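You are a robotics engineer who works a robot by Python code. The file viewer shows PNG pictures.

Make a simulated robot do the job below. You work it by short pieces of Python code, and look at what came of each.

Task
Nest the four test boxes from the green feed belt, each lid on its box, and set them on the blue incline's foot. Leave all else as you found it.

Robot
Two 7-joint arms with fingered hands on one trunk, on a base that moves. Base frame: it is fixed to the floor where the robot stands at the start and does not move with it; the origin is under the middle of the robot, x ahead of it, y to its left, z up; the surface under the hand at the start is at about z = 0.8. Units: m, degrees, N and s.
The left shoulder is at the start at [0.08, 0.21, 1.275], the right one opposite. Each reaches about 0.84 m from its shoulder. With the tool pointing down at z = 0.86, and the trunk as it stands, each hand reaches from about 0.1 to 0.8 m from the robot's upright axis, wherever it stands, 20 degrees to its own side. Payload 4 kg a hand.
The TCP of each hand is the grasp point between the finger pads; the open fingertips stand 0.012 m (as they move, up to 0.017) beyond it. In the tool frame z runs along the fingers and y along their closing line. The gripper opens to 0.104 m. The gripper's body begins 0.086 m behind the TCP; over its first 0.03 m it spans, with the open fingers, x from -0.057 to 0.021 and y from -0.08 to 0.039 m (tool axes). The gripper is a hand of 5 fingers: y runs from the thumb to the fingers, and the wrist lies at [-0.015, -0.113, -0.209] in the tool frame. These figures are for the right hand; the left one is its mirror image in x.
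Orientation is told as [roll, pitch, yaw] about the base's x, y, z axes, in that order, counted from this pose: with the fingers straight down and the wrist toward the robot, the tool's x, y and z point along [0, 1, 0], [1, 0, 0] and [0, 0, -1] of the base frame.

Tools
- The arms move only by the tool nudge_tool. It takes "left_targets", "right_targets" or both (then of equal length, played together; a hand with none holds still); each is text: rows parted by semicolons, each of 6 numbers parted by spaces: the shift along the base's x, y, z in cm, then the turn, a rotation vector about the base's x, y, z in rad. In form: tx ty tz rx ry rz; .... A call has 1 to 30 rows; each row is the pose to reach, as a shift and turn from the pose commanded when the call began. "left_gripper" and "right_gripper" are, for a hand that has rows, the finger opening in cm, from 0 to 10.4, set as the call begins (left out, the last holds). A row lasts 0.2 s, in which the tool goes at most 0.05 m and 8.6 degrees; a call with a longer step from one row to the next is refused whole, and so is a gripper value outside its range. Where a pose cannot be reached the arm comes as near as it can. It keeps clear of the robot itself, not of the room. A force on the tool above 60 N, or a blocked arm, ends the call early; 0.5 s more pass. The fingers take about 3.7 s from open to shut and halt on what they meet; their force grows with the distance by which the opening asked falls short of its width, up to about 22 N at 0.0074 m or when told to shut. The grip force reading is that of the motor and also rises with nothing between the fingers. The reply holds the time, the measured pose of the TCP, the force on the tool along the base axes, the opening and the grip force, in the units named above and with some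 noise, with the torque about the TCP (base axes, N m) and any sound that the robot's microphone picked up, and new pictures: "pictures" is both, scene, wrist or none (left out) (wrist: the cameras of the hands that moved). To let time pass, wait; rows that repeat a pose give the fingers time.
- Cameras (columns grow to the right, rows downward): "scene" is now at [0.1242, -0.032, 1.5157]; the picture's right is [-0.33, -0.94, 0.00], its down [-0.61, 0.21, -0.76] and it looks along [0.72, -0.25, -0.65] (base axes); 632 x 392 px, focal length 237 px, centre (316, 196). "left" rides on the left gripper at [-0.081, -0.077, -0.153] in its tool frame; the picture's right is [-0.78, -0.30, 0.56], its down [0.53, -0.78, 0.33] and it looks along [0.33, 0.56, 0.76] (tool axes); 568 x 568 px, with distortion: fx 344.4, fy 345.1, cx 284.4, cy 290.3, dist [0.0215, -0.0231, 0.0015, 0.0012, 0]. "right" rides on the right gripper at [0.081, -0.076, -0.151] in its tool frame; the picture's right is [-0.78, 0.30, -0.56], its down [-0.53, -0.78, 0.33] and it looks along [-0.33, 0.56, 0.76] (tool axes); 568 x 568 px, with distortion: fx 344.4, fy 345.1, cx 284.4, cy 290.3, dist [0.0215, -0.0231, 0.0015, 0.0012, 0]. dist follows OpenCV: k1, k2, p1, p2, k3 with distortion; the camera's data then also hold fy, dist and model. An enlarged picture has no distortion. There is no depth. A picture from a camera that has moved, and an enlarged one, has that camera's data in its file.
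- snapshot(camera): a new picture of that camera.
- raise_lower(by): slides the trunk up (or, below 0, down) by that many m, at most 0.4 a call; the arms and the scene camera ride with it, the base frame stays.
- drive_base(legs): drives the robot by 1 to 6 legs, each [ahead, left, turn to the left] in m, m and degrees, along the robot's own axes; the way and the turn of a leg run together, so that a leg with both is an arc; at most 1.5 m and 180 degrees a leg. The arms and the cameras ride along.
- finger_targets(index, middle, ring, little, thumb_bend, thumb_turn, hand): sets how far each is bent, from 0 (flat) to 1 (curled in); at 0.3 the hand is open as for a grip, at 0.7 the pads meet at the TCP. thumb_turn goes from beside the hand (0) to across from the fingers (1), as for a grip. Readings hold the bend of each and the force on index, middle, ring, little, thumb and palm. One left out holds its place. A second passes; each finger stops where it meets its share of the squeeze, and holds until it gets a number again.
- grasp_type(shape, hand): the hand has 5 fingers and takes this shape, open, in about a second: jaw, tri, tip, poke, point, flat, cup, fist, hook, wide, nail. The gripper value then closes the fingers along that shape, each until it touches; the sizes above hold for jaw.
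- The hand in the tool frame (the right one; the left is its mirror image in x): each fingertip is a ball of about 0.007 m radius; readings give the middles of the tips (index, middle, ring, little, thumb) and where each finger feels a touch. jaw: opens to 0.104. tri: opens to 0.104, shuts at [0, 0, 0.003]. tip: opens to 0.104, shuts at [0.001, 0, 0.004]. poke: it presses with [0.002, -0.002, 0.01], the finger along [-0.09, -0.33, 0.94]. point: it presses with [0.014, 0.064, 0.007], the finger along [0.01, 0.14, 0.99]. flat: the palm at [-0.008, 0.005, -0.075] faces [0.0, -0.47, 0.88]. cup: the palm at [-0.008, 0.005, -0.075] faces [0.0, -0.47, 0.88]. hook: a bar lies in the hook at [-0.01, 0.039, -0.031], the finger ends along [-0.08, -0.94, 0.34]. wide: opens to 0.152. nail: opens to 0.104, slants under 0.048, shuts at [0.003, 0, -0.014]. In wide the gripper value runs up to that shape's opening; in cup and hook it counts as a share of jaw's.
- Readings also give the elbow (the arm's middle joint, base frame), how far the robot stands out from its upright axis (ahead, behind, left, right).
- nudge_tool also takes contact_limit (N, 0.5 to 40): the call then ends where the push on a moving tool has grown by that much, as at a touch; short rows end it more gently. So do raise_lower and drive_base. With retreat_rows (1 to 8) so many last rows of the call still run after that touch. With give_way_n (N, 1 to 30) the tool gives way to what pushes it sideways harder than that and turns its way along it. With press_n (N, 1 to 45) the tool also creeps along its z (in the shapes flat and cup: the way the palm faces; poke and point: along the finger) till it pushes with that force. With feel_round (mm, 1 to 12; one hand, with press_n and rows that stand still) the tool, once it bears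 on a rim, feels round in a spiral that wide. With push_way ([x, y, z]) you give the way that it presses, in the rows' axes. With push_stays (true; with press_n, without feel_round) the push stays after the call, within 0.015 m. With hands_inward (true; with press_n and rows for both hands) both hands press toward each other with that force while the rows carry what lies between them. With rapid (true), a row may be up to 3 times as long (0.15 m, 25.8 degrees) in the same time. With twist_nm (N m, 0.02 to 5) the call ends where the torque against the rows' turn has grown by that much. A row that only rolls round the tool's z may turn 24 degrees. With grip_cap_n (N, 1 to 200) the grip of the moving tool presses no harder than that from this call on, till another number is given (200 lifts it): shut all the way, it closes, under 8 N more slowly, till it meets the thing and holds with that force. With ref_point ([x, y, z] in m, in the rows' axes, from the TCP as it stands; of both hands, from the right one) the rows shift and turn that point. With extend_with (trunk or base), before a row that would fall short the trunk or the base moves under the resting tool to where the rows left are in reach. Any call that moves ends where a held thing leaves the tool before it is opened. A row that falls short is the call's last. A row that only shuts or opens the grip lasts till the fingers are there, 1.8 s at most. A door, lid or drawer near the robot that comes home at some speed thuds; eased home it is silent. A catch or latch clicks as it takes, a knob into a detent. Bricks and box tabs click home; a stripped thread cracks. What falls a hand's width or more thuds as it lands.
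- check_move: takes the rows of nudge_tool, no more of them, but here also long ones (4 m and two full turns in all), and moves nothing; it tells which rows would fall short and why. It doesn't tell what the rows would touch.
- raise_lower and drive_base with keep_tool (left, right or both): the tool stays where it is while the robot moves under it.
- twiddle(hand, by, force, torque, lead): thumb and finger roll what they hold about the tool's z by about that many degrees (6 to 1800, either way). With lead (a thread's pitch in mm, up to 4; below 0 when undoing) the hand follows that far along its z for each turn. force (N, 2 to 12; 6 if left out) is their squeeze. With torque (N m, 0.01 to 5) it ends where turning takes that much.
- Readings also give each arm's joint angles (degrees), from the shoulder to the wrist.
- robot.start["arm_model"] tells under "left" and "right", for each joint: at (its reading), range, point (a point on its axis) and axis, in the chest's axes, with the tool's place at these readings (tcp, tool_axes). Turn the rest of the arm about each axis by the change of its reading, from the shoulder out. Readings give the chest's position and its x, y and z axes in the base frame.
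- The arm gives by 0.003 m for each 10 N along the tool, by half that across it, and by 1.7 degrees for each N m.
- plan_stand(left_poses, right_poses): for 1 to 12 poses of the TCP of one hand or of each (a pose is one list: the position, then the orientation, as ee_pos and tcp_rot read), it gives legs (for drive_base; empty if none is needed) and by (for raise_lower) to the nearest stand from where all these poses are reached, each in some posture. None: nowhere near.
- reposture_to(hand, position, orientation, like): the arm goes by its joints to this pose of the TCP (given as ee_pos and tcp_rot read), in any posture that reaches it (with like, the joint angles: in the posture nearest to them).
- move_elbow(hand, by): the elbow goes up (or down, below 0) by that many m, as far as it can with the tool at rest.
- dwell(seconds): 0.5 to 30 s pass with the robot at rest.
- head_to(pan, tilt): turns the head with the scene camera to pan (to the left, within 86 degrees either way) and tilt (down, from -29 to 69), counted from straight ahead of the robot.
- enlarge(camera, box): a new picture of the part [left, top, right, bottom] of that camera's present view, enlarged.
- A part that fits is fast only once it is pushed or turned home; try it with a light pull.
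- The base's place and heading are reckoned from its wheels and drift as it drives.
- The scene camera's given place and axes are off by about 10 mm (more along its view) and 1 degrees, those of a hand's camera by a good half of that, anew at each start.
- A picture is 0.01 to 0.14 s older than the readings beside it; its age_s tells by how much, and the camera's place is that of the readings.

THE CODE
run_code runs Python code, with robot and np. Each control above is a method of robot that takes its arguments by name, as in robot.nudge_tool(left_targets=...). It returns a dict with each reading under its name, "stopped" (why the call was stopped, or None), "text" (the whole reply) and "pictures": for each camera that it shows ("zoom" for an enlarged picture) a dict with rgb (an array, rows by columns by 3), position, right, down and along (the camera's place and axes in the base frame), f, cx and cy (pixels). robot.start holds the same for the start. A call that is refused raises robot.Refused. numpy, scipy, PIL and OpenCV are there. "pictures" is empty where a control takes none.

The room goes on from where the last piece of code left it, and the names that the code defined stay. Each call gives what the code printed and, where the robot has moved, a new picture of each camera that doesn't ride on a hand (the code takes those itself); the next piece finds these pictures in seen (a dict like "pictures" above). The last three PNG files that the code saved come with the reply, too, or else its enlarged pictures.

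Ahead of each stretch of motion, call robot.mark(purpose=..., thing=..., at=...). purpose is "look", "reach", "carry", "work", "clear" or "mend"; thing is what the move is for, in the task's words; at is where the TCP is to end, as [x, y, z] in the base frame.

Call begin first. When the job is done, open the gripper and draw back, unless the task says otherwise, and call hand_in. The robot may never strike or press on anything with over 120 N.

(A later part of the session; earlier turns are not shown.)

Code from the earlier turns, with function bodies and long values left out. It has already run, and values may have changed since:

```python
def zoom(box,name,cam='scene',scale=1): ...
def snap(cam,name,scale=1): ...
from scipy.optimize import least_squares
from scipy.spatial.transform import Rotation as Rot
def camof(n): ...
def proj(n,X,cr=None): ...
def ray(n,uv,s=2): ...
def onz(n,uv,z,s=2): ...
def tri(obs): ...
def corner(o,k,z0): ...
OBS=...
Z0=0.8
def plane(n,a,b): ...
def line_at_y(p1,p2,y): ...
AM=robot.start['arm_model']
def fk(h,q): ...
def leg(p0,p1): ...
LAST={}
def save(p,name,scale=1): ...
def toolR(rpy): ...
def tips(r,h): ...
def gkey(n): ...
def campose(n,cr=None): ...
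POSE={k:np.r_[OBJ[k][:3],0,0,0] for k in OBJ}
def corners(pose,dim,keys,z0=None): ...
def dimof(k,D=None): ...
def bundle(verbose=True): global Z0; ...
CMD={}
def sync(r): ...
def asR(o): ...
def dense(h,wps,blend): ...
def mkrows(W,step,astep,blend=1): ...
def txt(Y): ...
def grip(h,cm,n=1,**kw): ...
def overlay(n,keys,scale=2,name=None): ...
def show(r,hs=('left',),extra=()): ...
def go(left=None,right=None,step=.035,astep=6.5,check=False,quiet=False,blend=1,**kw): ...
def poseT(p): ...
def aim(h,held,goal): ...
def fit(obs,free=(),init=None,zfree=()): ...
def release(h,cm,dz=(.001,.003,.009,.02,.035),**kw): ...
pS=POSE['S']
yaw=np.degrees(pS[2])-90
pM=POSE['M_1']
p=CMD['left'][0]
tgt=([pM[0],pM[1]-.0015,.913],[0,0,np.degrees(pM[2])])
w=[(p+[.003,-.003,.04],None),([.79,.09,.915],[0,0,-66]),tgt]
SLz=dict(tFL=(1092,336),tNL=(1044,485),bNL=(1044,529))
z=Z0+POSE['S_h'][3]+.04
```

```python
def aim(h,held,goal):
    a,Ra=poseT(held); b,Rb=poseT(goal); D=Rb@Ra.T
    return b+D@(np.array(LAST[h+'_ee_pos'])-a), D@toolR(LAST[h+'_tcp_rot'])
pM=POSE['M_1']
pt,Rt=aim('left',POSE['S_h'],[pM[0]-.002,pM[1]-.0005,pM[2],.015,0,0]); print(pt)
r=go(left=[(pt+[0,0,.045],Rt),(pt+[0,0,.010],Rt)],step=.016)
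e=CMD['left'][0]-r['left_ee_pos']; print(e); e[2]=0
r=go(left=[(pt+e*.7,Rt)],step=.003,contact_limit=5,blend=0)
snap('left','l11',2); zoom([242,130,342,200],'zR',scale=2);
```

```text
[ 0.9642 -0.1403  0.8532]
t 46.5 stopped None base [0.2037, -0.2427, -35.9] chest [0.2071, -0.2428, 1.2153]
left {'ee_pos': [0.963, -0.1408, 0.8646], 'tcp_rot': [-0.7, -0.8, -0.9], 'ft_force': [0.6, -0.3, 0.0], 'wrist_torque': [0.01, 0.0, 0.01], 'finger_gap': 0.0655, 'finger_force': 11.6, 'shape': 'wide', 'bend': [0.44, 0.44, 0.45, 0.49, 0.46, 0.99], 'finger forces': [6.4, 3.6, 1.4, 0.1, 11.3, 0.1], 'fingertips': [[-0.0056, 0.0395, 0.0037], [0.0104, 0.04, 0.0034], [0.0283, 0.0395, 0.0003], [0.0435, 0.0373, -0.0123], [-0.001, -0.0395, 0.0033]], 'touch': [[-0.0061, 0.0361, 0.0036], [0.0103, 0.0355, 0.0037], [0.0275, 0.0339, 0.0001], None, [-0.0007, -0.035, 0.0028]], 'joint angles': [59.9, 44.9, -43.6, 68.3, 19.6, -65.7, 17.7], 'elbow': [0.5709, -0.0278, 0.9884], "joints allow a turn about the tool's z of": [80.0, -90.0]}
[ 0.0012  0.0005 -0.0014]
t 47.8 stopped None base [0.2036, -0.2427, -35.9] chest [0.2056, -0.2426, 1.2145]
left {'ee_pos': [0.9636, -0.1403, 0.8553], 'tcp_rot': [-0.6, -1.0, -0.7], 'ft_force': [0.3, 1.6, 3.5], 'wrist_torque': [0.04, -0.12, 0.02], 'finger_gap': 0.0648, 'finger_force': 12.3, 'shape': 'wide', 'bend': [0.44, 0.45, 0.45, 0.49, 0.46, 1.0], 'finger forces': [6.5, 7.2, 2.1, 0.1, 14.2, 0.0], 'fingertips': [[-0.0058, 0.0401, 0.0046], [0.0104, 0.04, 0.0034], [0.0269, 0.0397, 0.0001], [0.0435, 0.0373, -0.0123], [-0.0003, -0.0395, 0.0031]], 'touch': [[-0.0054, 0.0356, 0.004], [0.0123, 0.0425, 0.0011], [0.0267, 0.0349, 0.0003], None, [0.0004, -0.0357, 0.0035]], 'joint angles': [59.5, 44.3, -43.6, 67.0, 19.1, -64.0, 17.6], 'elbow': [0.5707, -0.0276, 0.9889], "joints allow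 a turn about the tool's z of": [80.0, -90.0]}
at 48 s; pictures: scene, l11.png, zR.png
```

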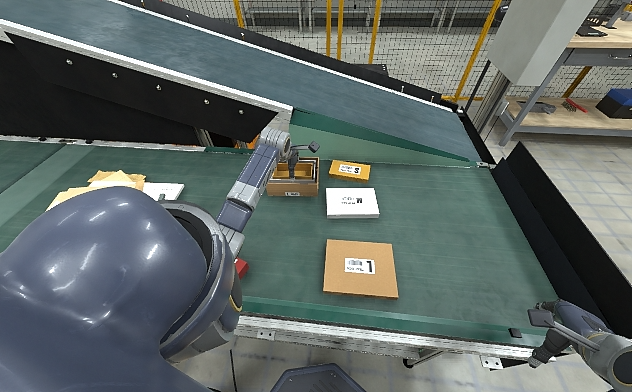

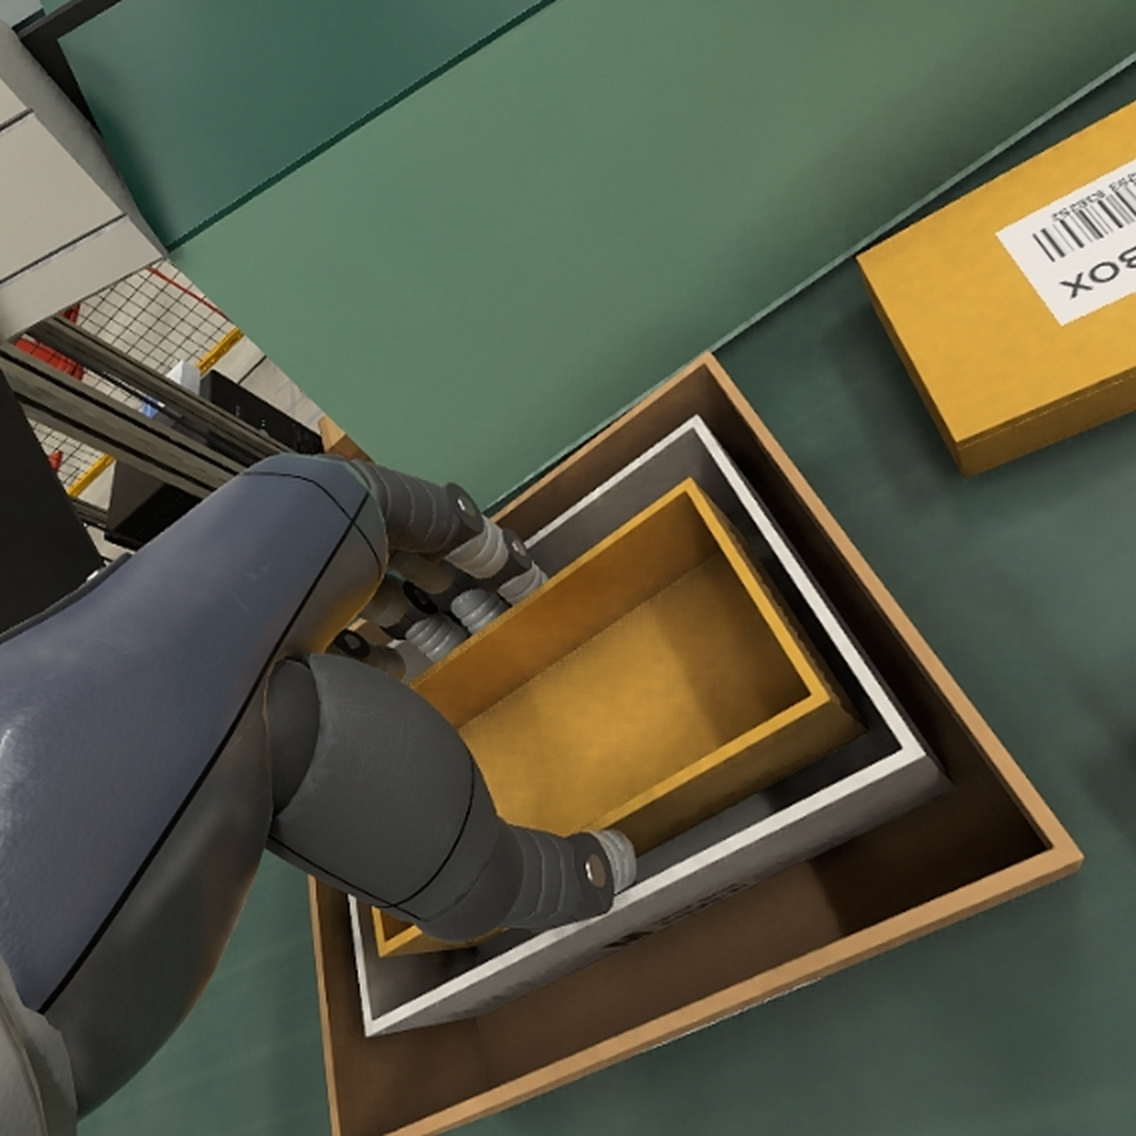

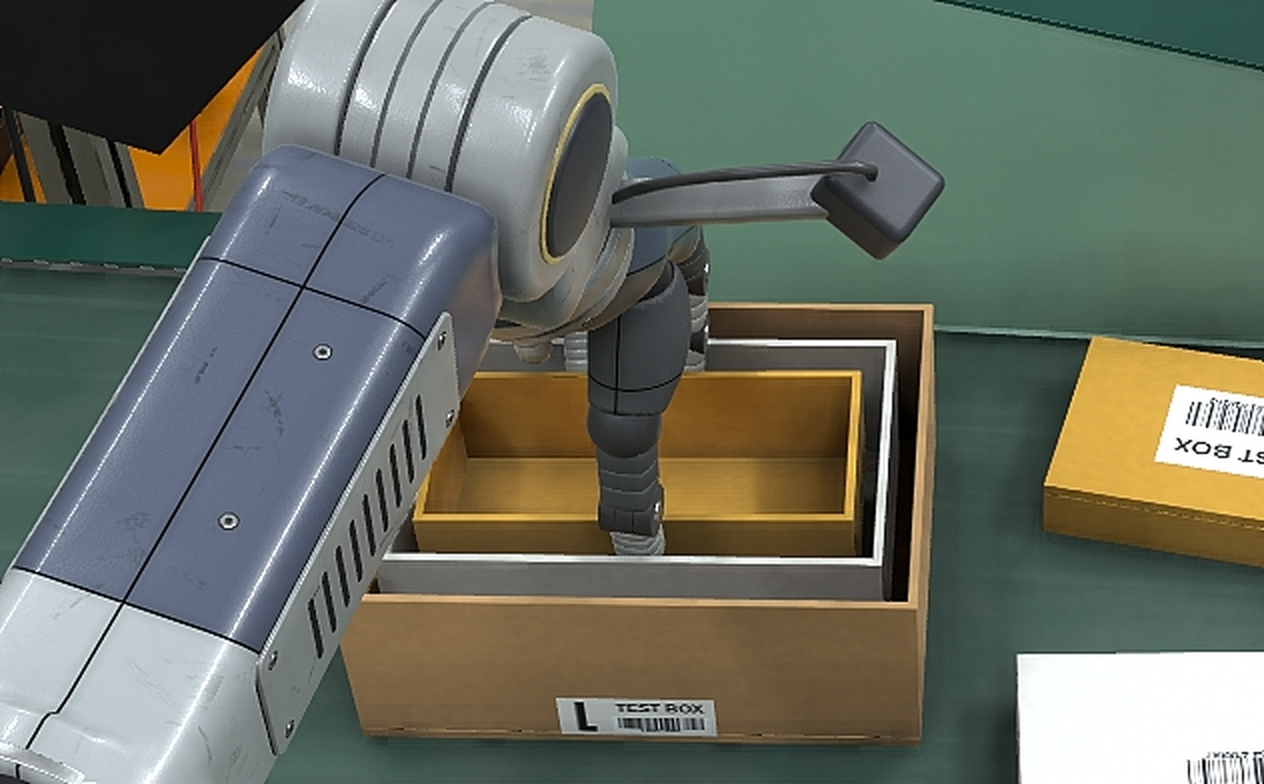

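```python
robot.mark(purpose='clear',thing='test box S',at=list(CMD['left'][0]+[0,0,.035]))
r=release('left',8.0,dz=(.002,.004,.008,.02,.035))
snap('left','l12',2); zoom([242,130,342,200],'zS',scale=2);
```

```text
t 49.2 stopped None base [0.2037, -0.2427, -35.9] chest [0.207, -0.2426, 1.215]
left {'ee_pos': [0.9648, -0.1409, 0.8892], 'tcp_rot': [-0.6, -0.8, -0.8], 'ft_force': [-0.2, 0.4, 1.1], 'wrist_torque': [0.0, 0.02, -0.02], 'finger_gap': 0.0794, 'finger_force': 0.0, 'shape': 'wide', 'bend': [0.39, 0.39, 0.39, 0.41, 0.4, 0.99], 'finger forces': [0.0, 0.0, 0.0, 0.0, 0.1, 0.0], 'fingertips': [[-0.0067, 0.0472, 0.0044], [0.0113, 0.0477, 0.0045], [0.0267, 0.0468, 0.0002], [0.0426, 0.0482, -0.0153], [0.0001, -0.0474, 0.0022]], 'joint angles': [59.3, 46.8, -42.3, 70.0, 20.2, -69.2, 17.7], 'elbow': [0.5822, -0.0243, 1.0017], "joints allow a turn about the tool's z of": [80.0, -100.0]}
at 49 s; pictures: scene, l12.png, zS.png
```

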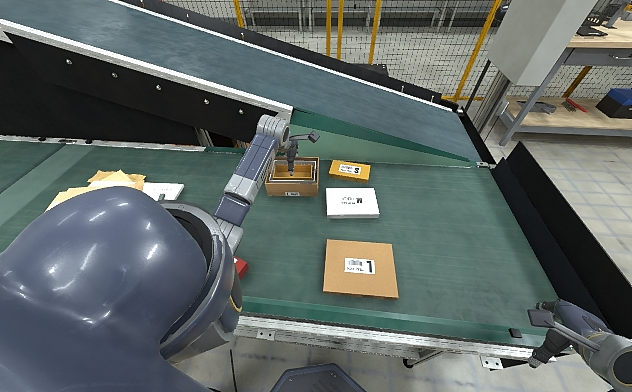

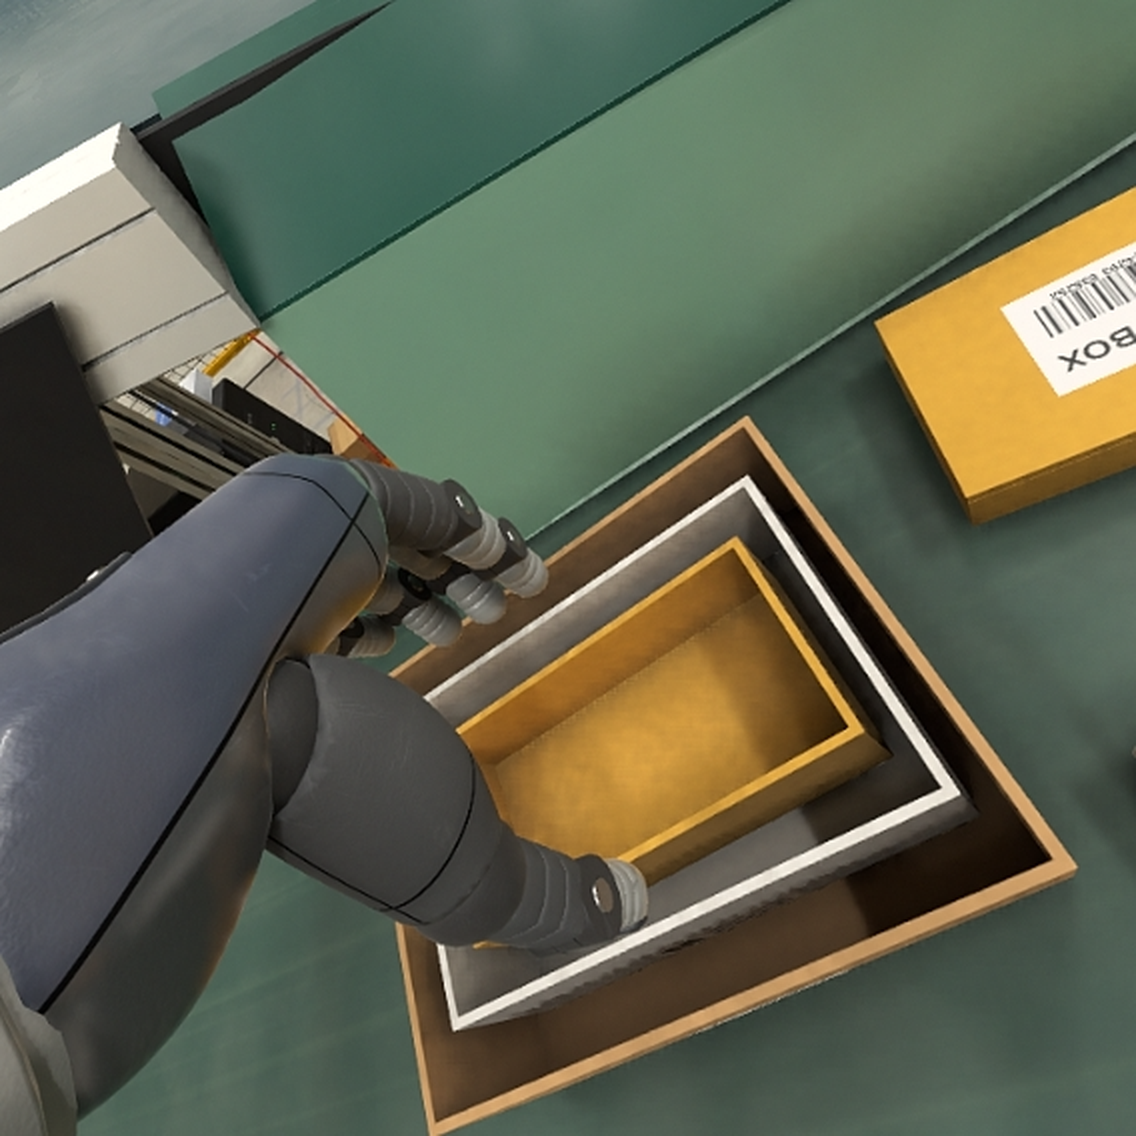

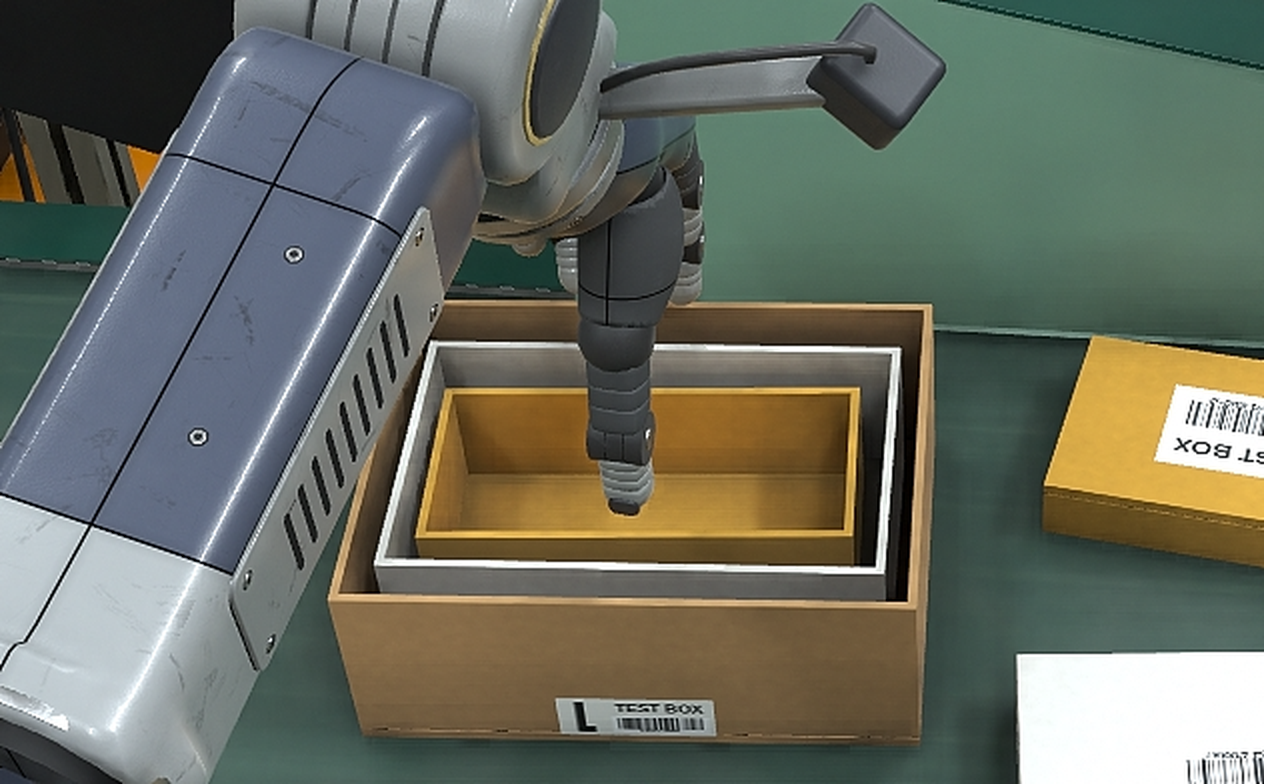

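```python
fit({'L_2':{'l12':dict(tFR=(747,416),tNR=(1077,868)),'zS':dict(tFR=(932,304),tNR=(917,608),tNL=(328,598),bNL=(363,736),bNR=(920,745))},
 'M_1':{'l12':dict(tFR=(749,475),tNR=(960,794),tNL=(455,1030)),'zS':dict(tFL=(430,341),tFR=(901,348),tNR=(885,573),tNL=(374,565))},
 'S_1':{'l12':dict(tFR=(738,536),tNR=(865,732)),'zS':dict(tFL=(445,387),tFR=(860,387),tNR=(854,538),tNL=(415,538))},
 'Sl':{'l12':dict(tFL=(874,323),tNL=(965,499),bNL=(975,525)),'zS':SLz}},free=['S_1','M_1'],init={'S_1':[.963,-.136,0,.006,0,0]})
def chest(): return np.array(LAST['chest position']),np.array(LAST['chest axes']).T
def fkw(h,q):
    c,C=chest(); pts,t,R=fk(h,q); return pts@C.T+c,C@t+c,C@R
def ik(h,p,R,q0,fix=None,w=1e-4):
    lo,hi=np.array(AM[h]['range']).T; q0=np.array(q0,float)
    def f(q):
        _,t,Q=fkw(h,q); r=np.r_[t-p,Rot.from_matrix(Q@R.T).as_rotvec()*.3,(q-q0)*w*.1]
        return np.r_[r,(q[fix[0]]-fix[1])*.01] if fix else r
    s=least_squares(f,np.clip(q0,lo+1.1,hi-1.1),bounds=(lo+1,hi-1)); return s.x,np.linalg.norm(s.fun[:6])
def segd(p,a,b): t=np.clip((p-a)@(b-a)/((b-a)@(b-a)),0,1); return np.linalg.norm(p-a-t*(b-a))
def info(h,q):
    pts,t,R=fkw(h,q); cam=t+R@[-.081 if h=='left' else .081,-.077,-.153]
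    return dict(elbow=pts[3].round(3),tcp=t.round(3),cam_fore=round(segd(cam,pts[3],pts[5]),3),tilt=round(np.degrees(np.arccos(min(1,-R[2,2]))),1))
pX=POSE['XS']; yX=np.degrees(pX[2])
for z in (.875,.83):
  for q3 in (20,40,55,70):
    q,e=ik('left',np.array([pX[0],pX[1],z]),toolR([0,0,yX]),[20,-25,q3,120,0,-90,-40],fix=(2,q3)); print(z,q.round(0),round(e,4),info('left',q))
```

```text
[('L_2', 'l12', 0.5), ('L_2', 'zS', 1.6), ('M_1', 'l12', 1.1), ('M_1', 'zS', 0.9), ('S_1', 'l12', 1.6), ('S_1', 'zS', 1.6), ('Sl', 'l12', 1.6), ('Sl', 'zS', 1.2)]
L_2 [ 0.957  -0.1401  0.0001] rpy [ 0.02 -0.01 -0.12] sd [0.0006 0.0006 0.0002] [0.06 0.06 0.13]
M_1 [ 0.9614 -0.1397  0.004 ] rpy [-0.06  0.04 -0.47] sd [0.0007 0.0007 0.0004] [0.22 0.26 0.13]
S_1 [ 0.9651 -0.1371  0.008 ] rpy [ 0.4  -0.42  1.23] sd [0.0009 0.0007 0.0007] [0.31 0.41 0.25]
Sl [ 1.0075 -0.3488 -0.0001] rpy [ -0.02   0.   -12.31] sd [0.0007 0.0006 0.0002] [0.06 0.06 0.18]
0.875 [  73.    2.   20.  119.   39. -110.  -65.] 0.0 {'elbow': array([ 0.391, -0.128,  0.914]), 'tcp': array([0.62 , 0.02 , 0.875]), 'cam_fore': np.float64(0.048), 'tilt': np.float64(0.0)}
0.875 [  54.    3.   40.  119.   38. -111.  -66.] 0.0 {'elbow': array([ 0.395, -0.131,  0.915]), 'tcp': array([0.62 , 0.02 , 0.875]), 'cam_fore': np.float64(0.046), 'tilt': np.float64(0.0)}
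0.875 [  40.    3.   55.  119.   37. -111.  -67.] 0.0 {'elbow': array([ 0.401, -0.134,  0.915]), 'tcp': array([0.62 , 0.02 , 0.875]), 'cam_fore': np.float64(0.044), 'tilt': np.float64(0.0)}
0.875 [  26.    6.   70.  119.   35. -113.  -69.] 0.0 {'elbow': array([ 0.411, -0.141,  0.916]), 'tcp': array([0.62 , 0.02 , 0.875]), 'cam_fore': np.float64(0.04), 'tilt': np.float64(0.0)}
0.83 [  72.   -3.   20.  113.   38. -101.  -70.] 0.0 {'elbow': array([ 0.368, -0.145,  0.916]), 'tcp': array([0.62, 0.02, 0.83]), 'cam_fore': np.float64(0.054), 'tilt': np.float64(0.0)}
0.83 [  51.   -4.   40.  113.   40. -100.  -69.] 0.0 {'elbow': array([ 0.361, -0.14 ,  0.917]), 'tcp': array([0.62, 0.02, 0.83]), 'cam_fore': np.float64(0.056), 'tilt': np.float64(0.0)}
0.83 [ 35.  -5.  55. 113.  41. -99. -68.] 0.0 {'elbow': array([ 0.353, -0.134,  0.917]), 'tcp': array([0.62, 0.02, 0.83]), 'cam_fore': np.float64(0.06), 'tilt': np.float64(0.0)}
0.83 [ 16. -11.  70. 113.  45. -95. -64.] 0.0 {'elbow': array([ 0.328, -0.115,  0.921]), 'tcp': array([0.62, 0.02, 0.83]), 'cam_fore': np.float64(0.07), 'tilt': np.float64(0.0)}
at 49 s; pictures: none, as the robot has not moved
```

```python
sol={}
for z in (.885,.83):
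  for q2 in (-15,-25,-35,-45):
    q,e=ik('left',np.array([pX[0],pX[1],z]),toolR([0,0,yX]),[0,q2,70,120,50,-90,-50],fix=(1,q2)); sol[z,q2]=q; print(z,q.round(0),round(e,4),info('left',q))
qa=np.array(LAST['left_joint angles']); qb=sol[.885,-25]
for t in np.linspace(0,1,9): print(round(t,2),info('left',qa+(qb-qa)*t))
print(info('left',robot.start['left_joint angles']))
go(left=[([pX[0],pX[1],.875],[0,0,yX])],check=True)
```

```text
0.885 [ -14.  -15.   99.  120.   51. -101.  -53.] 0.0 {'elbow': array([ 0.33 , -0.074,  0.924]), 'tcp': array([0.62 , 0.02 , 0.885]), 'cam_fore': np.float64(0.075), 'tilt': np.float64(0.0)}
0.885 [-12. -25.  91. 120.  58. -93. -47.] 0.0 {'elbow': array([ 0.293, -0.038,  0.943]), 'tcp': array([0.62 , 0.02 , 0.885]), 'cam_fore': np.float64(0.09), 'tilt': np.float64(0.0)}
0.885 [-12. -35.  86. 120.  63. -84. -42.] 0.0 {'elbow': array([ 0.263, -0.002,  0.97 ]), 'tcp': array([0.62 , 0.02 , 0.885]), 'cam_fore': np.float64(0.101), 'tilt': np.float64(0.0)}
0.885 [-14. -45.  81. 120.  69. -75. -38.] 0.0 {'elbow': array([0.24 , 0.033, 1.005]), 'tcp': array([0.62 , 0.02 , 0.885]), 'cam_fore': np.float64(0.11), 'tilt': np.float64(0.0)}
0.83 [  9. -15.  73. 113.  49. -91. -60.] 0.0 {'elbow': array([ 0.31 , -0.098,  0.927]), 'tcp': array([0.62, 0.02, 0.83]), 'cam_fore': np.float64(0.078), 'tilt': np.float64(0.0)}
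0.83 [  1. -25.  74. 113.  55. -83. -54.] 0.0 {'elbow': array([ 0.274, -0.058,  0.945]), 'tcp': array([0.62, 0.02, 0.83]), 'cam_fore': np.float64(0.093), 'tilt': np.float64(0.0)}
0.83 [ -5. -35.  73. 113.  61. -74. -48.] 0.0 {'elbow': array([ 0.247, -0.017,  0.973]), 'tcp': array([0.62, 0.02, 0.83]), 'cam_fore': np.float64(0.104), 'tilt': np.float64(0.0)}
0.83 [-10. -45.  70. 113.  66. -65. -43.] 0.0 {'elbow': array([0.229, 0.026, 1.008]), 'tcp': array([0.62, 0.02, 0.83]), 'cam_fore': np.float64(0.112), 'tilt': np.float64(0.0)}
0.0 {'elbow': array([ 0.579, -0.023,  0.998]), 'tcp': array([ 0.963, -0.139,  0.89 ]), 'cam_fore': np.float64(0.117), 'tilt': np.float64(1.2)}
0.12 {'elbow': array([ 0.555, -0.067,  0.967]), 'tcp': array([ 0.926, -0.209,  0.889]), 'cam_fore': np.float64(0.117), 'tilt': np.float64(13.9)}
0.25 {'elbow': array([ 0.52 , -0.103,  0.942]), 'tcp': array([ 0.883, -0.244,  0.883]), 'cam_fore': np.float64(0.117), 'tilt': np.float64(24.2)}
0.38 {'elbow': array([ 0.476, -0.125,  0.926]), 'tcp': array([ 0.835, -0.247,  0.869]), 'cam_fore': np.float64(0.117), 'tilt': np.float64(31.1)}
0.5 {'elbow': array([ 0.429, -0.134,  0.917]), 'tcp': array([ 0.785, -0.224,  0.849]), 'cam_fore': np.float64(0.116), 'tilt': np.float64(33.8)}
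0.62 {'elbow': array([ 0.384, -0.129,  0.915]), 'tcp': array([ 0.734, -0.179,  0.831]), 'cam_fore': np.float64(0.112), 'tilt': np.float64(31.9)}
0.75 {'elbow': array([ 0.343, -0.109,  0.919]), 'tcp': array([ 0.685, -0.117,  0.827]), 'cam_fore': np.float64(0.107), 'tilt': np.float64(25.3)}
0.88 {'elbow': array([ 0.312, -0.078,  0.928]), 'tcp': array([ 0.646, -0.047,  0.843]), 'cam_fore': np.float64(0.099), 'tilt': np.float64(14.5)}
1.0 {'elbow': array([ 0.293, -0.038,  0.943]), 'tcp': array([0.62 , 0.02 , 0.885]), 'cam_fore': np.float64(0.09), 'tilt': np.float64(0.0)}
{'elbow': array([ 0.457, -0.185,  0.929]), 'tcp': array([ 0.652, -0.442,  0.935]), 'cam_fore': np.float64(0.117), 'tilt': np.float64(0.0)}
13 ['every row is in reach']
at 49 s; pictures: scene
```

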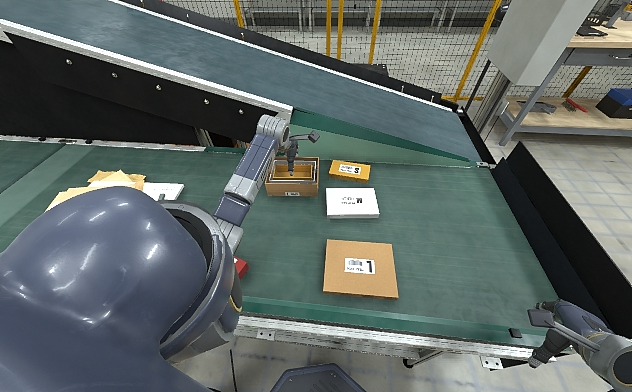

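```python
q=qa.copy(); p0=CMD['left'][0]; p1=np.array([.78,-.07,.915])
for t in np.linspace(.2,1,5):
    q,e=ik('left',p0+(p1-p0)*t,toolR([0,0,-8*t]),q); print(q.round(0),info('left',q))
robot.mark(purpose='reach',thing='test box XS',at=[pX[0],pX[1],.83])
r=go(left=[(p1,[0,0,-8])],left_gripper=5.8)
qa=np.array(LAST['left_joint angles'])
for q2 in (-22,-30):
  qb,e=ik('left',np.array([pX[0],pX[1],.89]),toolR([0,0,yX]),sol[.885,-25],fix=(1,q2)); print(qb.round(0))
  for t in np.linspace(0,1,7): print(round(t,2),info('left',qa+(qb-qa)*t))
```

```text
[ 64.  42. -43.  79.  20. -74.  16.] {'elbow': array([ 0.555, -0.015,  0.983]), 'tcp': array([ 0.928, -0.126,  0.894]), 'cam_fore': np.float64(0.117), 'tilt': np.float64(0.0)}
[ 70.  37. -44.  89.  20. -78.  11.] {'elbow': array([ 0.525, -0.011,  0.967]), 'tcp': array([ 0.891, -0.112,  0.899]), 'cam_fore': np.float64(0.117), 'tilt': np.float64(0.0)}
[ 76.  32. -45.  97.  21. -82.   6.] {'elbow': array([ 0.496, -0.012,  0.953]), 'tcp': array([ 0.854, -0.098,  0.904]), 'cam_fore': np.float64(0.117), 'tilt': np.float64(0.0)}
[ 83.  27. -45. 105.  22. -86.   1.] {'elbow': array([ 0.467, -0.019,  0.94 ]), 'tcp': array([ 0.817, -0.084,  0.91 ]), 'cam_fore': np.float64(0.117), 'tilt': np.float64(0.0)}
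[ 89.  21. -44. 112.  23. -90.  -6.] {'elbow': array([ 0.44 , -0.033,  0.93 ]), 'tcp': array([ 0.78 , -0.07 ,  0.915]), 'cam_fore': np.float64(0.116), 'tilt': np.float64(0.0)}
t 52.0 stopped None base [0.2036, -0.2427, -35.9] chest [0.2058, -0.243, 1.2141]
left {'ee_pos': [0.7829, -0.0701, 0.9158], 'tcp_rot': [-0.2, 0.0, -8.0], 'ft_force': [0.0, 0.0, 0.4], 'wrist_torque': [-0.03, -0.01, 0.0], 'finger_gap': 0.058, 'finger_force': 0.1, 'shape': 'wide', 'bend': [0.47, 0.48, 0.47, 0.47, 0.48, 1.0], 'finger forces': [0.0, 0.0, 0.0, 0.0, 0.1, 0.1], 'fingertips': [[-0.0064, 0.0361, 0.0043], [0.0119, 0.0362, 0.0038], [0.0266, 0.0365, -0.0001], [0.0433, 0.0394, -0.0119], [-0.0002, -0.037, 0.0028]], 'joint angles': [90.9, 22.8, -46.1, 111.6, 24.5, -89.3, -5.5], 'elbow': [0.4378, -0.0284, 0.9352], "joints allow a turn about the tool's z of": [190.0, -70.0]}
[-14. -22.  96. 120.  56. -97. -48.]
0.0 {'elbow': array([ 0.44 , -0.026,  0.932]), 'tcp': array([ 0.781, -0.068,  0.915]), 'cam_fore': np.float64(0.116), 'tilt': np.float64(0.1)}
0.17 {'elbow': array([ 0.436, -0.075,  0.92 ]), 'tcp': array([ 0.774, -0.109,  0.921]), 'cam_fore': np.float64(0.114), 'tilt': np.float64(10.6)}
0.33 {'elbow': array([ 0.412, -0.112,  0.914]), 'tcp': array([ 0.747, -0.13 ,  0.906]), 'cam_fore': np.float64(0.111), 'tilt': np.float64(17.7)}
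0.5 {'elbow': array([ 0.376, -0.128,  0.914]), 'tcp': array([ 0.706, -0.127,  0.881]), 'cam_fore': np.float64(0.106), 'tilt': np.float64(20.4)}
0.67 {'elbow': array([ 0.34 , -0.12 ,  0.918]), 'tcp': array([ 0.662, -0.097,  0.861]), 'cam_fore': np.float64(0.1), 'tilt': np.float64(18.4)}
0.83 {'elbow': array([ 0.313, -0.091,  0.925]), 'tcp': array([ 0.629, -0.044,  0.86 ]), 'cam_fore': np.float64(0.093), 'tilt': np.float64(11.4)}
1.0 {'elbow': array([ 0.306, -0.046,  0.935]), 'tcp': array([0.62, 0.02, 0.89]), 'cam_fore': np.float64(0.086), 'tilt': np.float64(0.0)}
[-13. -30.  90. 120.  61. -90. -43.]
0.0 {'elbow': array([ 0.44 , -0.026,  0.932]), 'tcp': array([ 0.781, -0.068,  0.915]), 'cam_fore': np.float64(0.116), 'tilt': np.float64(0.1)}
0.17 {'elbow': array([ 0.431, -0.079,  0.918]), 'tcp': array([ 0.772, -0.12 ,  0.916]), 'cam_fore': np.float64(0.115), 'tilt': np.float64(12.3)}
0.33 {'elbow': array([ 0.399, -0.116,  0.913]), 'tcp': array([ 0.741, -0.147,  0.898]), 'cam_fore': np.float64(0.112), 'tilt': np.float64(20.5)}
0.5 {'elbow': array([ 0.355, -0.128,  0.916]), 'tcp': array([ 0.696, -0.145,  0.871]), 'cam_fore': np.float64(0.109), 'tilt': np.float64(23.7)}
0.67 {'elbow': array([ 0.313, -0.112,  0.924]), 'tcp': array([ 0.65 , -0.111,  0.849]), 'cam_fore': np.float64(0.105), 'tilt': np.float64(21.2)}
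0.83 {'elbow': array([ 0.284, -0.073,  0.937]), 'tcp': array([ 0.619, -0.05 ,  0.851]), 'cam_fore': np.float64(0.101), 'tilt': np.float64(13.1)}
1.0 {'elbow': array([ 0.279, -0.018,  0.954]), 'tcp': array([0.62, 0.02, 0.89]), 'cam_fore': np.float64(0.096), 'tilt': np.float64(0.0)}
at 52 s; pictures: scene
```

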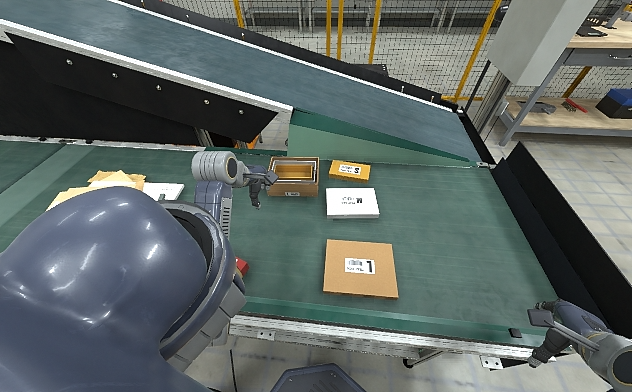

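```python
pp=np.array([pX[0]-.0008,pX[1]-.0018,.90])
qb,e=ik('left',pp,toolR([0,0,yX]),sol[.885,-25],fix=(1,-24)); print(qb)
r=robot.reposture_to(hand='left',position=pp.tolist(),orientation=[0,0,float(yX)],like=qb.tolist()); show(r)
CMD['left']=(pp,toolR([0,0,yX]))
snap('left','l13',2); overlay('l13',['XS'])
```

```text
[-16.4805 -24.      97.3182 121.239   57.921  -96.8363 -45.0155]
t 56.6 stopped None base [0.2037, -0.2427, -35.9] chest [0.2066, -0.2428, 1.2155]
left {'ee_pos': [0.6186, 0.0182, 0.9002], 'tcp_rot': [-0.2, 0.1, -24.9], 'ft_force': [0.2, -0.2, -0.4], 'wrist_torque': [0.02, 0.02, 0.04], 'finger_gap': 0.058, 'finger_force': 0.1, 'shape': 'wide', 'bend': [0.47, 0.48, 0.47, 0.47, 0.48, 1.0], 'finger forces': [0.1, 0.1, 0.0, 0.1, 0.0, 0.1], 'fingertips': [[-0.0064, 0.0361, 0.0043], [0.0119, 0.0362, 0.0038], [0.0266, 0.0365, -0.0001], [0.0433, 0.0394, -0.0119], [-0.0002, -0.037, 0.0028]], 'joint angles': [-15.7, -25.8, 96.0, 121.1, 59.3, -95.5, -44.4], 'elbow': [0.2954, -0.0337, 0.9475]}
l13 XS {'tFL': (503, 778), 'tFR': (778, 613), 'tNL': (531, 884), 'tNR': (843, 721), 'bFL': (548, 786), 'bFR': (805, 638), 'bNL': (578, 883), 'bNR': (865, 737)}
at 57 s; pictures: scene, l13.png
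```

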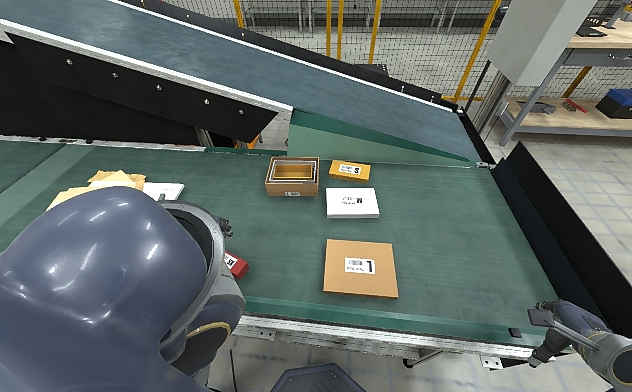

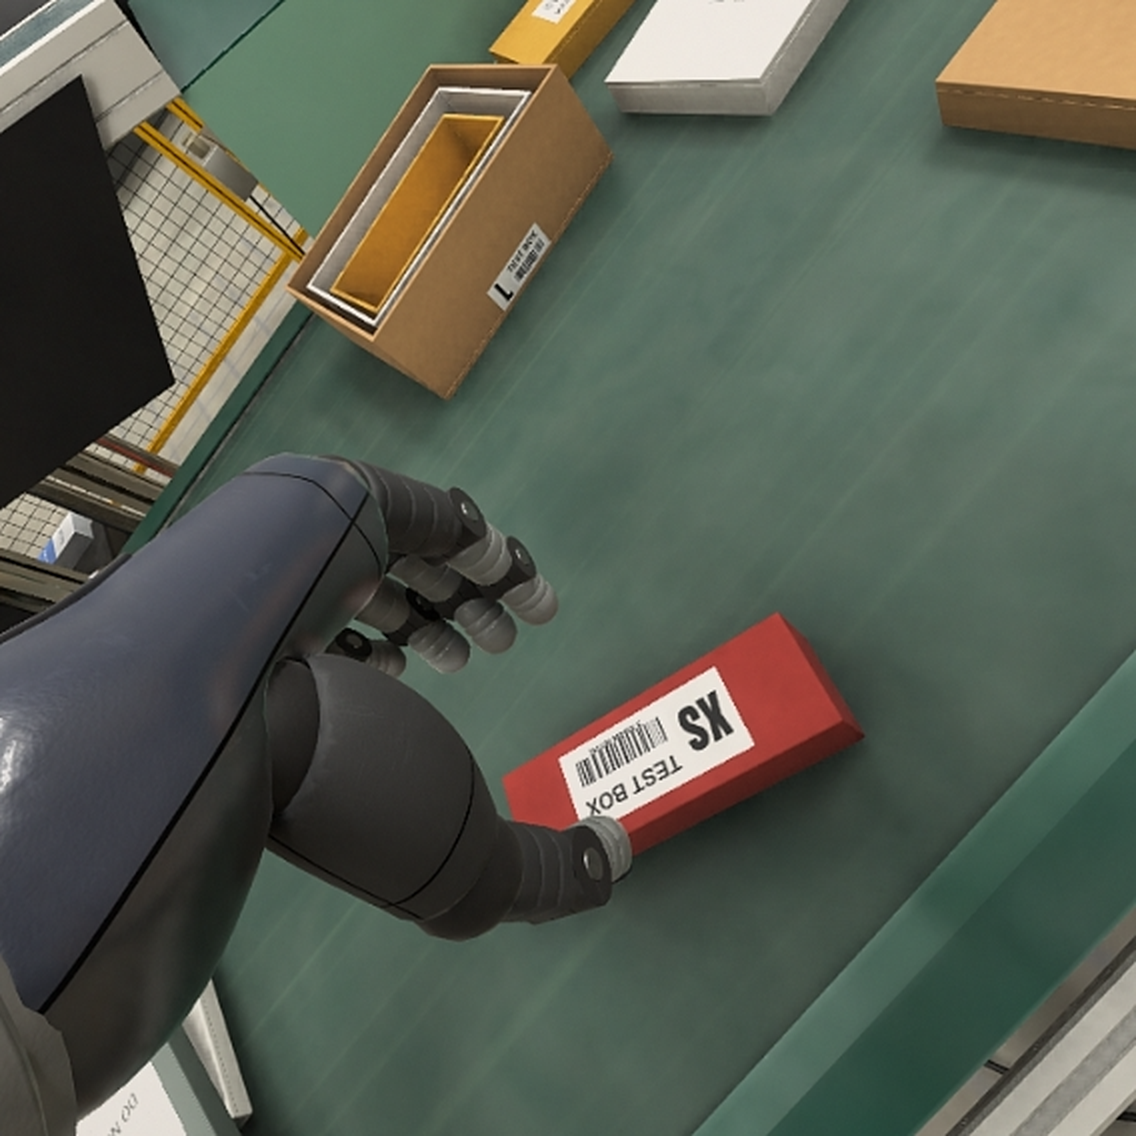

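```python
r=go(left=[([pp[0],pp[1],.8305],None)],step=.018)
r=grip('left',2.9,n=3,grip_cap_n=12)
snap('left','l14',2)
pS=POSE['S_1']; p=CMD['left'][0]
tgt=([pS[0],pS[1]-.002,.905],[0,0,np.degrees(pS[2])])
w=[(p+[.005,-.003,.03],None),([.72,-.09,.885],[0,0,-12]),([.84,-.125,.905],[0,0,-4]),tgt]
go(left=w,check=True)
```

```text
t 58.1 stopped None base [0.2037, -0.2427, -35.9] chest [0.2065, -0.2428, 1.2156]
left {'ee_pos': [0.6208, 0.0182, 0.8304], 'tcp_rot': [-0.2, 0.1, -24.9], 'ft_force': [0.4, -0.1, 0.2], 'wrist_torque': [0.04, 0.01, 0.01], 'finger_gap': 0.058, 'finger_force': 0.1, 'shape': 'wide', 'bend': [0.47, 0.48, 0.47, 0.47, 0.48, 1.0], 'finger forces': [0.0, 0.1, 0.1, 0.1, 0.0, 0.1], 'fingertips': [[-0.0064, 0.0361, 0.0043], [0.0119, 0.0362, 0.0038], [0.0266, 0.0365, -0.0001], [0.0433, 0.0394, -0.0119], [-0.0002, -0.037, 0.0028]], 'joint angles': [2.5, -22.0, 75.1, 113.4, 53.4, -85.9, -55.6], 'elbow': [0.2821, -0.0709, 0.9396], "joints allow a turn about the tool's z of": [180.0, -40.0]}
t 59.5 stopped None base [0.2037, -0.2427, -35.9] chest [0.2066, -0.2428, 1.2156]
left {'ee_pos': [0.6209, 0.0181, 0.8307], 'tcp_rot': [-0.2, 0.1, -24.9], 'ft_force': [0.7, -0.8, -0.2], 'mean force': [0.16, -0.04, -0.01], 'wrist_torque': [-0.02, 0.0, -0.01], 'finger_gap': 0.0371, 'finger_force': 12.2, 'shape': 'wide', 'bend': [0.56, 0.56, 0.57, 0.6, 0.56, 1.0], 'finger forces': [5.8, 3.3, 1.7, 0.1, 10.4, 0.1], 'fingertips': [[-0.0063, 0.026, 0.0036], [0.0108, 0.0259, 0.0036], [0.0275, 0.0248, -0.001], [0.0427, 0.0225, -0.0116], [-0.0009, -0.026, 0.0032]], 'touch': [[-0.006, 0.0212, 0.0041], [0.011, 0.0207, 0.0042], [0.027, 0.0205, -0.0005], None, [-0.0013, -0.0217, 0.0031]], 'joint angles': [2.5, -22.0, 75.2, 113.5, 53.4, -85.9, -55.5], 'elbow': [0.2821, -0.0709, 0.9396], "joints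 allow a turn about the tool's z of": [180.0, -40.0]}
15 ['every row is in reach']
at 60 s; pictures: scene, l14.png
```

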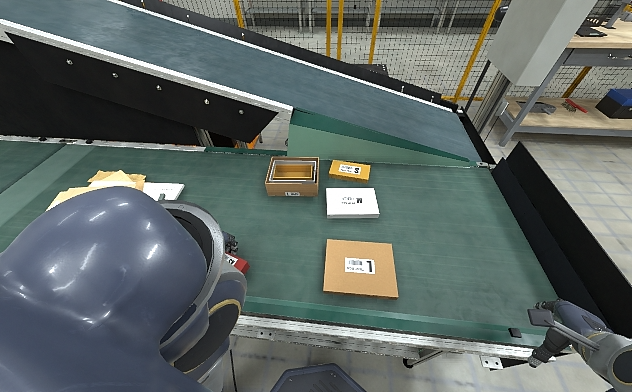

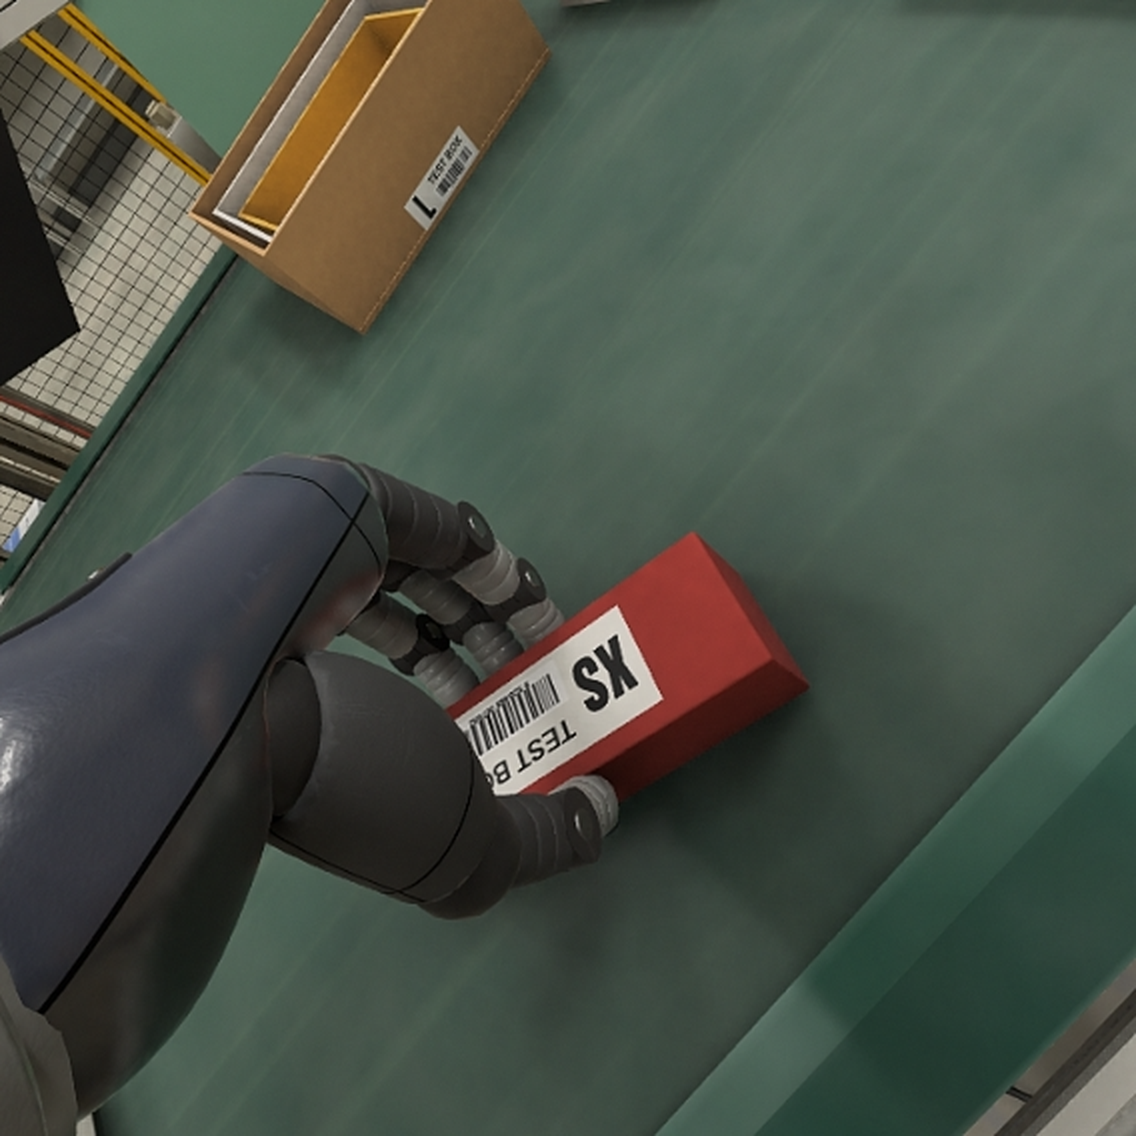

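```python
def sim(h,w,step=.035,astep=6.5,every=1):
    Y=mkrows({h:w},step,astep)[h]; q=np.array(LAST[h+'_joint angles'])
    for i,y in enumerate(Y):
        q,e=ik(h,CMD[h][0]+y[:3],Rot.from_rotvec(y[3:]).as_matrix()@CMD[h][1],q)
        if i%every==0 or i==len(Y)-1: print(i,q.round(0),round(e,3),info(h,q))
sim('left',w,every=2)
w2=[(p+[.005,0,.025],None),([.72,-.03,.87],[0,0,-5]),([.84,-.095,.905],[0,0,1]),tgt]
sim('left',w2,every=2)
```

```text
0 [  2. -22.  76. 115.  53. -87. -54.] 0.0 {'elbow': array([ 0.286, -0.069,  0.939]), 'tcp': array([0.62 , 0.017, 0.838]), 'cam_fore': np.float64(0.088), 'tilt': np.float64(0.0)}
2 [ -6. -17.  79. 120.  46. -90. -44.] 0.0 {'elbow': array([ 0.313, -0.073,  0.929]), 'tcp': array([ 0.647, -0.01 ,  0.866]), 'cam_fore': np.float64(0.094), 'tilt': np.float64(0.0)}
4 [-14.  -6.  75. 122.  28. -90. -32.] 0.0 {'elbow': array([ 0.354, -0.103,  0.918]), 'tcp': array([ 0.691, -0.058,  0.878]), 'cam_fore': np.float64(0.103), 'tilt': np.float64(0.0)}
6 [-12.  12.  67. 118.   8. -91. -31.] 0.0 {'elbow': array([ 0.418, -0.173,  0.921]), 'tcp': array([ 0.742, -0.095,  0.888]), 'cam_fore': np.float64(0.101), 'tilt': np.float64(0.0)}
8 [ -6.  27.  59. 108.  -6. -88. -30.] 0.0 {'elbow': array([ 0.476, -0.216,  0.944]), 'tcp': array([ 0.803, -0.114,  0.899]), 'cam_fore': np.float64(0.103), 'tilt': np.float64(0.0)}
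10 [ -1.  38.  54.  95. -16. -82. -27.] 0.0 {'elbow': array([ 0.523, -0.235,  0.971]), 'tcp': array([ 0.867, -0.128,  0.905]), 'cam_fore': np.float64(0.109), 'tilt': np.float64(0.0)}
12 [  6.  47.  50.  79. -23. -75. -22.] 0.0 {'elbow': array([ 0.566, -0.238,  1.002]), 'tcp': array([ 0.932, -0.135,  0.905]), 'cam_fore': np.float64(0.114), 'tilt': np.float64(0.0)}
14 [  9.  52.  49.  70. -26. -70. -19.] 0.0 {'elbow': array([ 0.588, -0.235,  1.019]), 'tcp': array([ 0.965, -0.139,  0.905]), 'cam_fore': np.float64(0.116), 'tilt': np.float64(0.0)}
0 [  2. -22.  75. 114.  53. -86. -54.] 0.0 {'elbow': array([ 0.287, -0.07 ,  0.939]), 'tcp': array([0.622, 0.017, 0.837]), 'cam_fore': np.float64(0.089), 'tilt': np.float64(0.0)}
2 [-10. -14.  82. 118.  42. -88. -41.] 0.0 {'elbow': array([ 0.326, -0.078,  0.925]), 'tcp': array([ 0.661, -0.001,  0.861]), 'cam_fore': np.float64(0.098), 'tilt': np.float64(0.0)}
4 [-41. -15.  97. 117.  27. -82. -16.] 0.0 {'elbow': array([ 0.357, -0.052,  0.925]), 'tcp': array([ 0.721, -0.031,  0.871]), 'cam_fore': np.float64(0.115), 'tilt': np.float64(0.0)}
6 [-71. -27. 108. 111.  24. -80.   8.] 0.0 {'elbow': array([0.412, 0.014, 0.946]), 'tcp': array([ 0.779, -0.062,  0.887]), 'cam_fore': np.float64(0.117), 'tilt': np.float64(0.0)}
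8 [-90. -38. 115. 101.  24. -80.  22.] 0.0 {'elbow': array([0.483, 0.037, 0.974]), 'tcp': array([ 0.838, -0.093,  0.902]), 'cam_fore': np.float64(0.117), 'tilt': np.float64(0.0)}
10 [-104.  -47.  119.   87.   25.  -76.   27.] 0.0 {'elbow': array([0.543, 0.032, 1.003]), 'tcp': array([ 0.901, -0.117,  0.905]), 'cam_fore': np.float64(0.117), 'tilt': np.float64(0.0)}
12 [-106.  -65.  101.   75.   40.  -62.   40.] 0.01 {'elbow': array([0.594, 0.064, 1.085]), 'tcp': array([ 0.95 , -0.131,  0.904]), 'cam_fore': np.float64(0.117), 'tilt': np.float64(1.1)}
13 [-106.  -65.  101.   74.   41.  -61.   39.] 0.017 {'elbow': array([0.594, 0.064, 1.085]), 'tcp': array([ 0.954, -0.131,  0.904]), 'cam_fore': np.float64(0.117), 'tilt': np.float64(1.8)}
at 60 s; pictures: none, as the robot has not moved
```

```python
robot.mark(purpose='carry',thing='test box XS',at=[pS[0],pS[1],0.853])
r=go(left=w)
snap('left','l15',2); zoom([242,130,342,200],'zT',scale=2);
```

```text
t 63.1 stopped None base [0.2037, -0.2427, -35.9] chest [0.2077, -0.2442, 1.2163]
left {'ee_pos': [0.9652, -0.1379, 0.9048], 'tcp_rot': [0.3, -0.1, 1.0], 'ft_force': [0.2, -0.1, -1.0], 'wrist_torque': [0.0, -0.02, 0.0], 'finger_gap': 0.0372, 'finger_force': 12.4, 'shape': 'wide', 'bend': [0.56, 0.56, 0.57, 0.6, 0.55, 1.0], 'finger forces': [5.7, 3.5, 2.0, 0.1, 11.1, 0.0], 'fingertips': [[-0.006, 0.0246, 0.0039], [0.0108, 0.0259, 0.0036], [0.0275, 0.0248, -0.001], [0.0432, 0.0223, -0.0122], [0.0002, -0.0264, 0.0028]], 'touch': [[-0.0054, 0.02, 0.0043], [0.0115, 0.0203, 0.0037], [0.028, 0.0206, 0.0], None, [-0.0001, -0.0206, 0.0028]], 'joint angles': [7.6, 52.4, 51.9, 70.5, -27.1, -70.0, -21.6], 'elbow': [0.5868, -0.2424, 1.0249], "joints allow a turn about the tool's z of": [90.0, -90.0]}
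at 63 s; pictures: scene, l15.png, zT.png
```

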